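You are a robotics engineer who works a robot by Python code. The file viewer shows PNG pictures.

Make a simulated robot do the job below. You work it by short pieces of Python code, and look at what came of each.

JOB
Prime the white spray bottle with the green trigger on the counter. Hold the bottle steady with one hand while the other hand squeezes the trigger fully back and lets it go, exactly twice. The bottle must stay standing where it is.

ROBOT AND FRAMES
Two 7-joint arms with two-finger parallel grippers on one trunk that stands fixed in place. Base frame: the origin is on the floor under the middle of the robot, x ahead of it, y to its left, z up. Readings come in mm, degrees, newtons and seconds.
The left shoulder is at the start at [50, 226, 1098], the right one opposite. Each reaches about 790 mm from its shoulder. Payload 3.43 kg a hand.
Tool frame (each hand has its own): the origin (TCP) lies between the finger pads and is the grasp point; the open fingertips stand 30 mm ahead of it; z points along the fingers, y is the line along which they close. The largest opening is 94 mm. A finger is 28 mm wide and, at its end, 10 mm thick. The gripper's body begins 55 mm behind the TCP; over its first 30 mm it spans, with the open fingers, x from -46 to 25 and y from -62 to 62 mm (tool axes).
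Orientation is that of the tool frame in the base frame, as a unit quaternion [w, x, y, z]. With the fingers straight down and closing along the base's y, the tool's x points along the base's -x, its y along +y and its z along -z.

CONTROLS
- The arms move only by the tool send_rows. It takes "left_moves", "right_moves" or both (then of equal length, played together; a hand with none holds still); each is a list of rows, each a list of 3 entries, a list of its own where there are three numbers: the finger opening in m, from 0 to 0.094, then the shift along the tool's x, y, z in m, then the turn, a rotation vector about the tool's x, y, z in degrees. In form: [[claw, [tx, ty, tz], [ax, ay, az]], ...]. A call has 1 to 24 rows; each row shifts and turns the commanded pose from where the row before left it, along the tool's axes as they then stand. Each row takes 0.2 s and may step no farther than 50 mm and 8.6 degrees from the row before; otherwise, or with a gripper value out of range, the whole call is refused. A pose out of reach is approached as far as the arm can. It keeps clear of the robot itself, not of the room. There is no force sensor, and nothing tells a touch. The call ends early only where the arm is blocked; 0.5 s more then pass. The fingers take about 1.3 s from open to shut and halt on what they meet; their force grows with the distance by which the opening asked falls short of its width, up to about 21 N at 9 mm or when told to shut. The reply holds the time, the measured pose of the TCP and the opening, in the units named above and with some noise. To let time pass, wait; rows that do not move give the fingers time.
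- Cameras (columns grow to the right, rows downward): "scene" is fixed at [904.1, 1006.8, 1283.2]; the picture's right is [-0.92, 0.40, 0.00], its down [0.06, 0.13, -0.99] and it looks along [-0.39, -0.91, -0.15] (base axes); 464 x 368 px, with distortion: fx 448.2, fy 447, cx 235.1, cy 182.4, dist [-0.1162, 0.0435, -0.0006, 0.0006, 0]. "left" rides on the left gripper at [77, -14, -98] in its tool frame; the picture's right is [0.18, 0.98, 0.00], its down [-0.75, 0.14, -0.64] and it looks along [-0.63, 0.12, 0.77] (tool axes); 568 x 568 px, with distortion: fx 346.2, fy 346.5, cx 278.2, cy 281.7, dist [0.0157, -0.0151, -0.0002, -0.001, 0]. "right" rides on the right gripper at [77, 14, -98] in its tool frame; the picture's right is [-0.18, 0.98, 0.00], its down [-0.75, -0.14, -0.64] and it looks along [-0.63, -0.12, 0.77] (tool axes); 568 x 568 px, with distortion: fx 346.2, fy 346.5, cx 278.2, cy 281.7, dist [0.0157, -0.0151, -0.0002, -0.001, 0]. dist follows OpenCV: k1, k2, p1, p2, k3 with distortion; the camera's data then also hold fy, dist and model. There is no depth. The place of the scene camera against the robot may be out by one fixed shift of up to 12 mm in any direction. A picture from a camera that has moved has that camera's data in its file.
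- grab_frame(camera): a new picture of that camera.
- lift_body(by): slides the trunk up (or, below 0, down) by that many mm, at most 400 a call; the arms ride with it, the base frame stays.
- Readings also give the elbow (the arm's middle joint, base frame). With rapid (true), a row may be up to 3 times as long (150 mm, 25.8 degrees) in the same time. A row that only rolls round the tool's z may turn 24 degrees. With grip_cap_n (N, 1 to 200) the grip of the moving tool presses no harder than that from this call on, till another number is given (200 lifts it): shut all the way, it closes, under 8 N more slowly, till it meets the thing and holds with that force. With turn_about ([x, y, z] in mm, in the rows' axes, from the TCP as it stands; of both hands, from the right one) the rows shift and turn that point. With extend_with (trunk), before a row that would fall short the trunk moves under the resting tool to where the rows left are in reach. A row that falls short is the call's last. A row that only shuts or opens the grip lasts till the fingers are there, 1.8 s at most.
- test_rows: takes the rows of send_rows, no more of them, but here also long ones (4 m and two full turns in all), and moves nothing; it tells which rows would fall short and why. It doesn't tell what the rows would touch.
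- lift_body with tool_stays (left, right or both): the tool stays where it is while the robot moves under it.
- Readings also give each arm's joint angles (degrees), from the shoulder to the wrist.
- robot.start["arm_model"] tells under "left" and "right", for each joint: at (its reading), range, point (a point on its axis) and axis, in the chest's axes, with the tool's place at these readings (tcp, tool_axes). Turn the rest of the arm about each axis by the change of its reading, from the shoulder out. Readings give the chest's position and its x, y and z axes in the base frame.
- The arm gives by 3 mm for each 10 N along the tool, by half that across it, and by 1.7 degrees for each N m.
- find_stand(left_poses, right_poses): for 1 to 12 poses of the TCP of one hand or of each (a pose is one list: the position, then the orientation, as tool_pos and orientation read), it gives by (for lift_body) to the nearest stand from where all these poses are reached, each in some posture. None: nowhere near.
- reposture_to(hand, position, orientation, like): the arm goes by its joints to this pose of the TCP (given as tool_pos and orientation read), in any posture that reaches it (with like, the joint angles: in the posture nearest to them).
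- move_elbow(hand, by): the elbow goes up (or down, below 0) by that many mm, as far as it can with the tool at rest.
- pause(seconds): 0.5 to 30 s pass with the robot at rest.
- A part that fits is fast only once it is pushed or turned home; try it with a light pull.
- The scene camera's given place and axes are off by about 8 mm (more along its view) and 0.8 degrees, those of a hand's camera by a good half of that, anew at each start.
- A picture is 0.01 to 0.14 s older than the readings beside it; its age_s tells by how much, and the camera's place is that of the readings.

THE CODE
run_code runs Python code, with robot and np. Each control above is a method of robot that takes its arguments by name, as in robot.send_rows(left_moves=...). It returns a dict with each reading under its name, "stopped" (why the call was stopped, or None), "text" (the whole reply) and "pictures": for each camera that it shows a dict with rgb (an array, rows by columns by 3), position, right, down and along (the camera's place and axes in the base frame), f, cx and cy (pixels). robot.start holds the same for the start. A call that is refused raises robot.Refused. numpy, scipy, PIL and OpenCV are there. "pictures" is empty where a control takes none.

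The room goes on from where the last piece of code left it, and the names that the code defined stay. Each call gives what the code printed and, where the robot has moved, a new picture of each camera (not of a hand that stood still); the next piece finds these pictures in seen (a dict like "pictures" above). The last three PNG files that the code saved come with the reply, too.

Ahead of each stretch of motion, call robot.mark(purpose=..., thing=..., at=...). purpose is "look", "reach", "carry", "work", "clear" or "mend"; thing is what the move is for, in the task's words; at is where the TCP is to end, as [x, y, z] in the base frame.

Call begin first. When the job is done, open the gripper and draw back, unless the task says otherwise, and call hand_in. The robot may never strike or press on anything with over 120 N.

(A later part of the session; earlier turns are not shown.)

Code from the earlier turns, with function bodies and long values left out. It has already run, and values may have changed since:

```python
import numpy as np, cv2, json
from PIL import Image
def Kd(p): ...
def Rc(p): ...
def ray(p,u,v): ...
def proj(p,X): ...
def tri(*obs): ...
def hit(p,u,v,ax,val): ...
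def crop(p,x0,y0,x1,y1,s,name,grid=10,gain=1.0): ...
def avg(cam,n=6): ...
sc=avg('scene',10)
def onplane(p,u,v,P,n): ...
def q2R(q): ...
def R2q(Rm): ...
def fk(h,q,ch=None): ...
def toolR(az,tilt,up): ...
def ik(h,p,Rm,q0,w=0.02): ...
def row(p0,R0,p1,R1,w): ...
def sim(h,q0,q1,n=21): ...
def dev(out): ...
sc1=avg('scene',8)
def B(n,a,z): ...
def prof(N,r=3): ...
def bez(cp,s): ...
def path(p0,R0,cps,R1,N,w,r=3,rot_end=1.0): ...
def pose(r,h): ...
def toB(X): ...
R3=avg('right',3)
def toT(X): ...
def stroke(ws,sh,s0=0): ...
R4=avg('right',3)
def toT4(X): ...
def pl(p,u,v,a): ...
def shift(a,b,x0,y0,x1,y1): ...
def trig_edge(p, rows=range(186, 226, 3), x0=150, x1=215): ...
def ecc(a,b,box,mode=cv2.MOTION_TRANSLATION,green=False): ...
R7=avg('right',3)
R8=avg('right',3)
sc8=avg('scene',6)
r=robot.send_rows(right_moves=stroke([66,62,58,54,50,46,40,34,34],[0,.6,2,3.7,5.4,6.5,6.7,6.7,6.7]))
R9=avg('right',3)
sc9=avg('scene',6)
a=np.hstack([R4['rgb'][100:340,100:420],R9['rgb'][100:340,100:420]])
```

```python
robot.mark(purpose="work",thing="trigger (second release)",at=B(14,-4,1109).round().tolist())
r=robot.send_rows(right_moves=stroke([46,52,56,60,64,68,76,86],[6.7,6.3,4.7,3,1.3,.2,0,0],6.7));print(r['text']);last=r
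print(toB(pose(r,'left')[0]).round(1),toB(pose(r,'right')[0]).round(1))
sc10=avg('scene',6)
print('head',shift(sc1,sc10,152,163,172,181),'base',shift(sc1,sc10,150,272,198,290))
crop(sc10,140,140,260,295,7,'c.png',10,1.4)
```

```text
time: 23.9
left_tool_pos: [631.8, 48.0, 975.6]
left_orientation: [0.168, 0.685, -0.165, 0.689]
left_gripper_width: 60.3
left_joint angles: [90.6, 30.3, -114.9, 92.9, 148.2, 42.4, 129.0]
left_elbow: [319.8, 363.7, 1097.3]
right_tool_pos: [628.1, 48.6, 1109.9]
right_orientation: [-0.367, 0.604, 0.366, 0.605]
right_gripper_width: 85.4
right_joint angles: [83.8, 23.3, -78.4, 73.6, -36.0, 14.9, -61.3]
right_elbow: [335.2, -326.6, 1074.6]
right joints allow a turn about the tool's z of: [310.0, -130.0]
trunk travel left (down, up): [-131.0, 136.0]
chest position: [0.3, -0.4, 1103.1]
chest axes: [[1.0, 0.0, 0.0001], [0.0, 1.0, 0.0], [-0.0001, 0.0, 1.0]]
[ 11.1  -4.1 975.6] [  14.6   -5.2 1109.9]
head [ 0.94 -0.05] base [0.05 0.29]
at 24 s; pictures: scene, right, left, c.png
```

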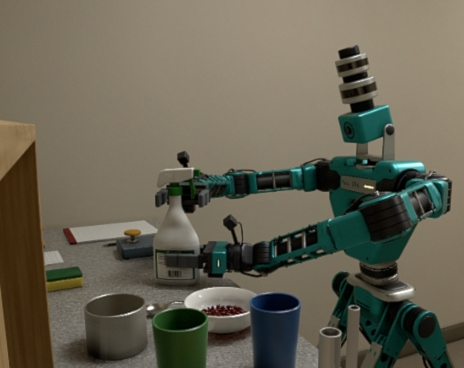

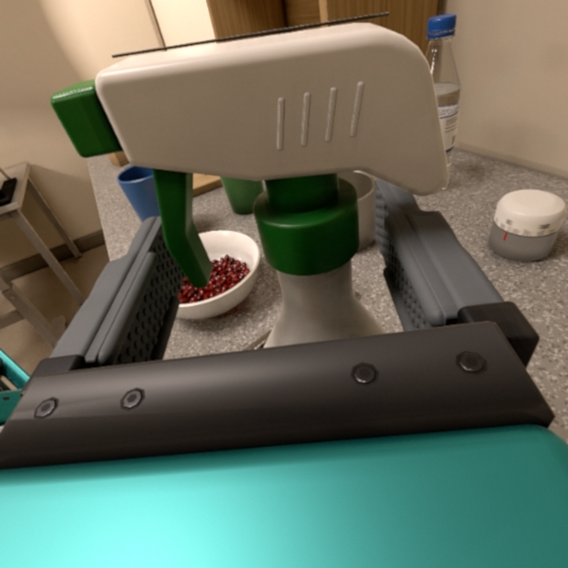

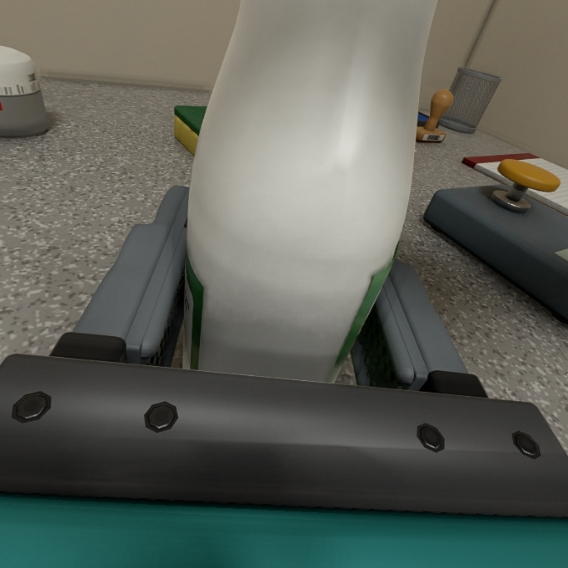

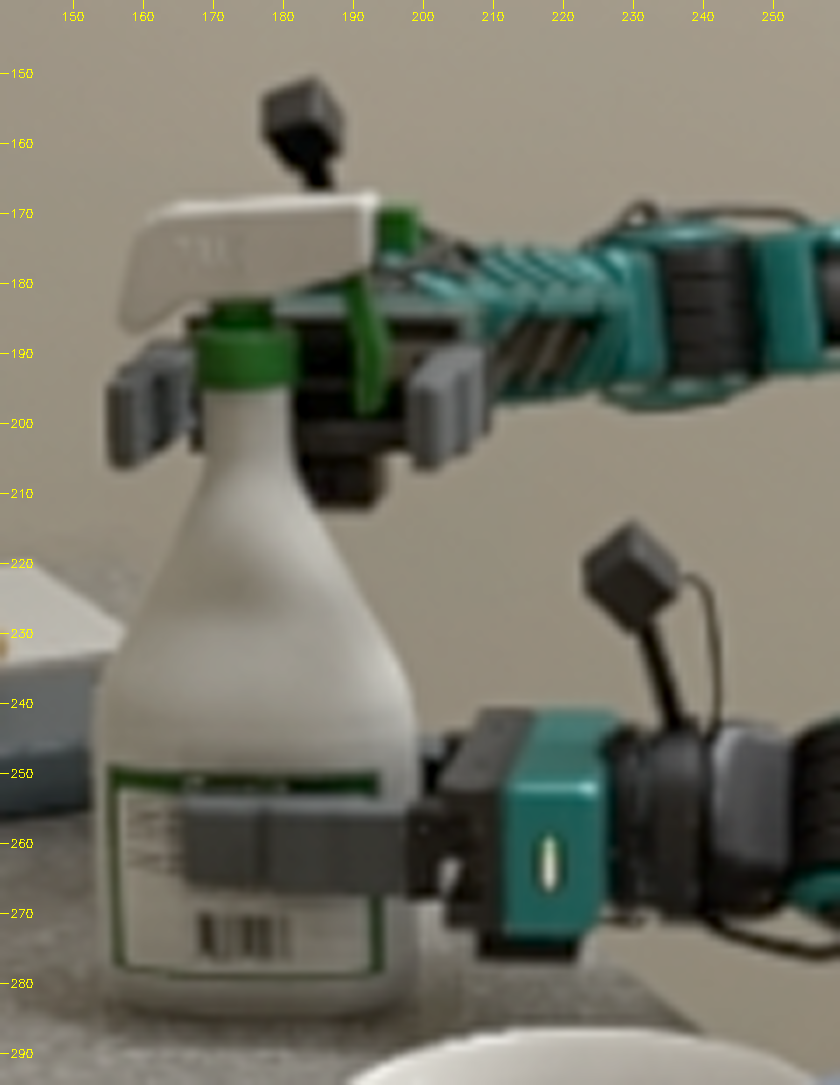

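```python
N=9;s=np.diff(np.r_[0,prof(N,2)])
rr=[[.094,[0,0,-.14*d],[0,0,0]] for d in s]
lr=[[w,[0,0,0],[0,0,0]] for w in [0,.05,.06,.068,.08,.094,.094,.094,.094]]
robot.mark(purpose="clear",thing="spray bottle (right hand draws back, left lets go)",at=B(14,-145,1109).round().tolist())
r=robot.send_rows(left_moves=lr,right_moves=rr);print(r['text']);last=r
pL,RL=pose(last,'left')
lr,_=path(pL,RL,[B(110,-4,977),B(160,-4,1010)],RL,9,.094,2)
print(robot.test_rows(left_moves=lr)['text'])
```

```text
time: 26.2
left_tool_pos: [631.8, 48.3, 975.8]
left_orientation: [0.169, 0.685, -0.166, 0.689]
left_gripper_width: 93.8
left_joint angles: [90.6, 30.4, -114.9, 92.9, 148.1, 42.3, 129.0]
left_elbow: [321.1, 364.7, 1098.5]
right_tool_pos: [564.8, -75.6, 1109.0]
right_orientation: [-0.367, 0.604, 0.366, 0.605]
right_gripper_width: 93.4
right_joint angles: [78.5, 48.6, -73.3, 96.7, -34.6, 18.1, -60.8]
right_elbow: [256.2, -438.6, 1063.1]
left joints allow a turn about the tool's z of: [330.0, -100.0]
right joints allow a turn about the tool's z of: [310.0, -140.0]
trunk travel left (down, up): [-131.0, 136.0]
chest position: [0.3, -0.4, 1103.1]
chest axes: [[1.0, 0.0, 0.0001], [0.0, 1.0, -0.0001], [-0.0001, 0.0001, 1.0]]
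every row is in reach
at 26 s; pictures: scene, right, left
```

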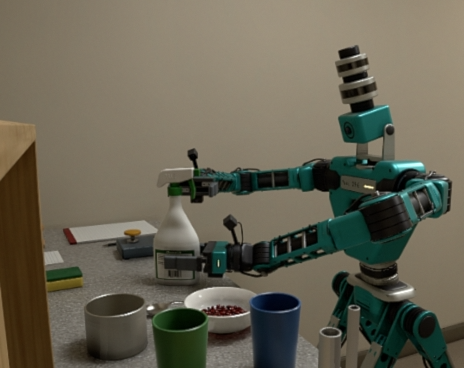

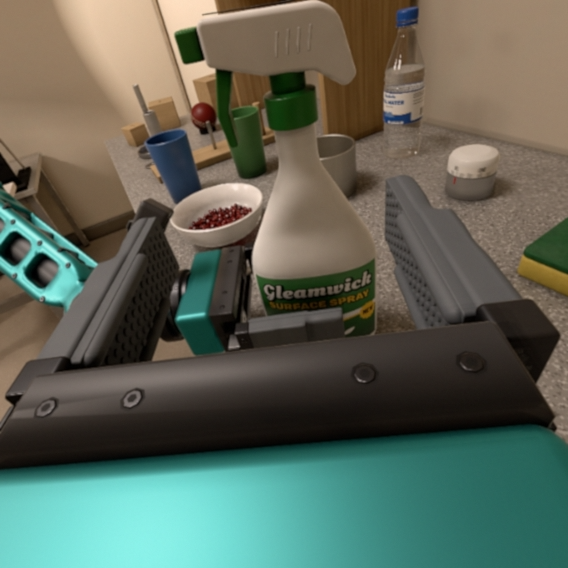

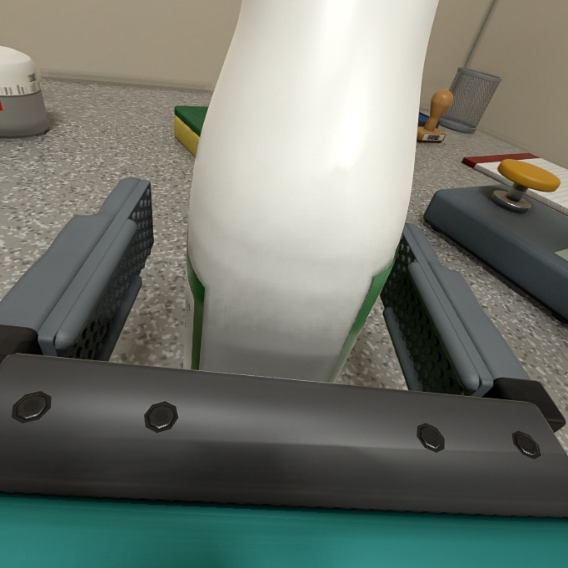

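```python
robot.mark(purpose="clear",thing="spray bottle (left hand draws back)",at=B(160,-4,1010).round().tolist())
r=robot.send_rows(left_moves=lr);print(r['text']);last=r
scE=avg('scene',6)
print('neck',shift(sc,scE,160,196,188,225),'base',shift(sc,scE,150,245,202,290))
a=np.hstack([sc['rgb'][140:368,30:320],scE['rgb'][140:368,30:320]]);Image.fromarray(a).resize((1450,570),Image.BICUBIC).save('a.png')
```

```text
time: 28.3
left_tool_pos: [498.0, 116.9, 1009.9]
left_orientation: [0.169, 0.684, -0.165, 0.69]
left_gripper_width: 93.8
left_joint angles: [96.0, 54.7, -118.9, 128.1, 148.9, 51.1, 117.8]
left_elbow: [241.2, 462.7, 1119.2]
right_tool_pos: [565.1, -75.5, 1109.2]
right_orientation: [-0.367, 0.604, 0.365, 0.606]
right_gripper_width: 93.4
right_joint angles: [77.6, 48.5, -72.9, 96.6, -34.5, 18.1, -61.5]
right_elbow: [261.9, -441.9, 1068.8]
left joints allow a turn about the tool's z of: [310.0, -90.0]
trunk travel left (down, up): [-131.0, 136.0]
chest position: [0.5, 0.6, 1107.4]
chest axes: [[1.0, 0.0, 0.0], [0.0, 1.0, 0.0], [0.0, 0.0, 1.0]]
neck [ 0.11 -0.23] base [ 0.25 -0.18]
at 28 s; pictures: scene, right, left, a.png
```

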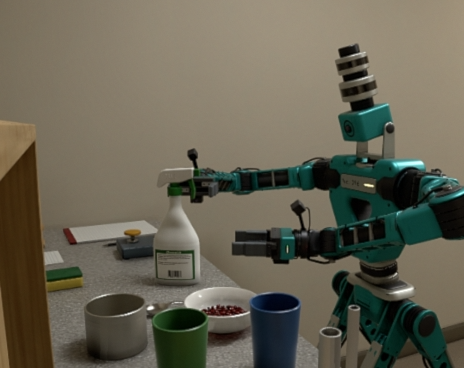

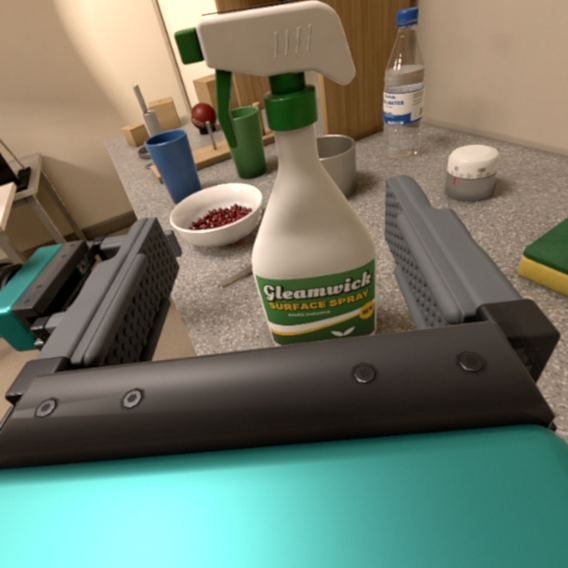

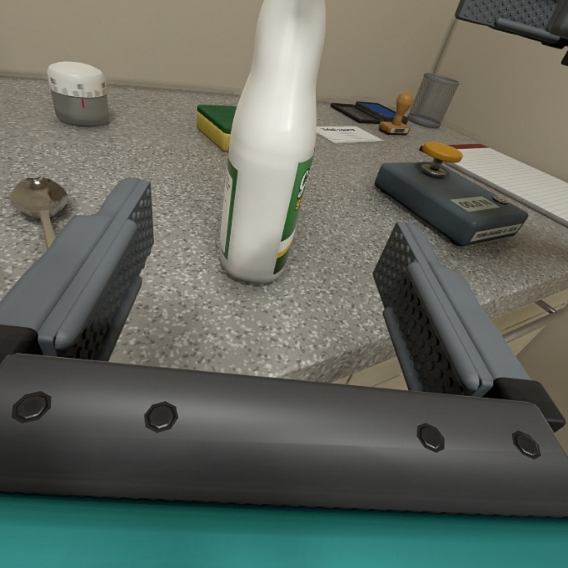

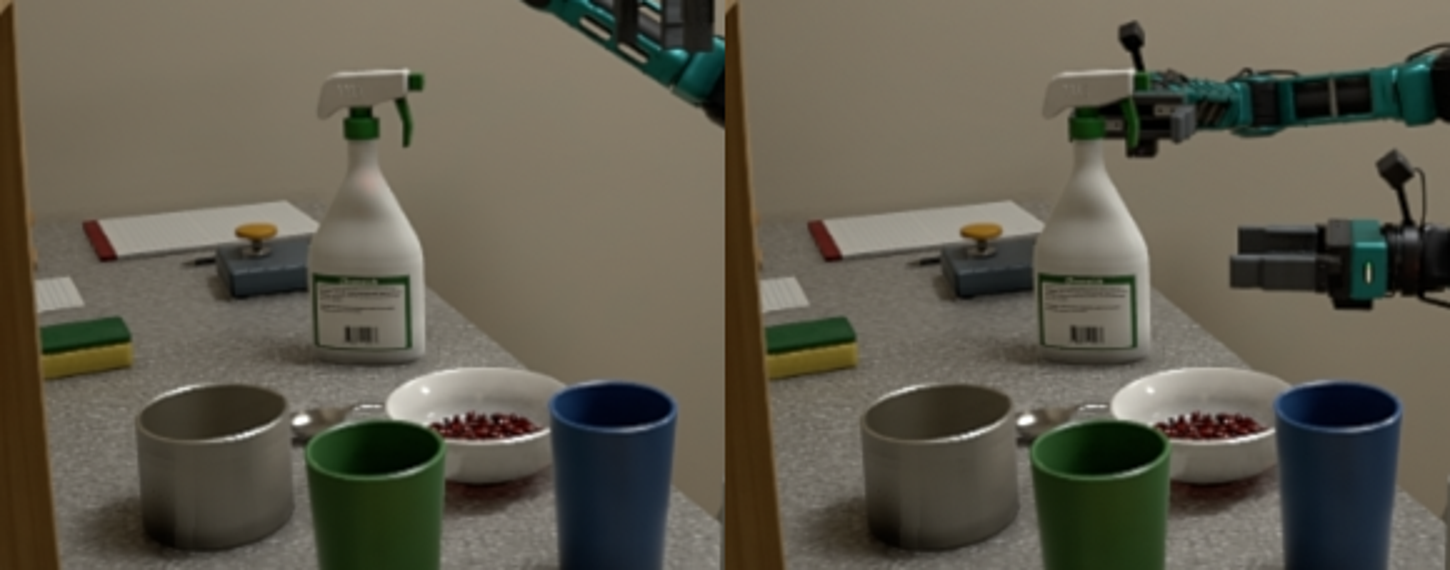

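Request:
hand_in()

```text
Handed in.
```

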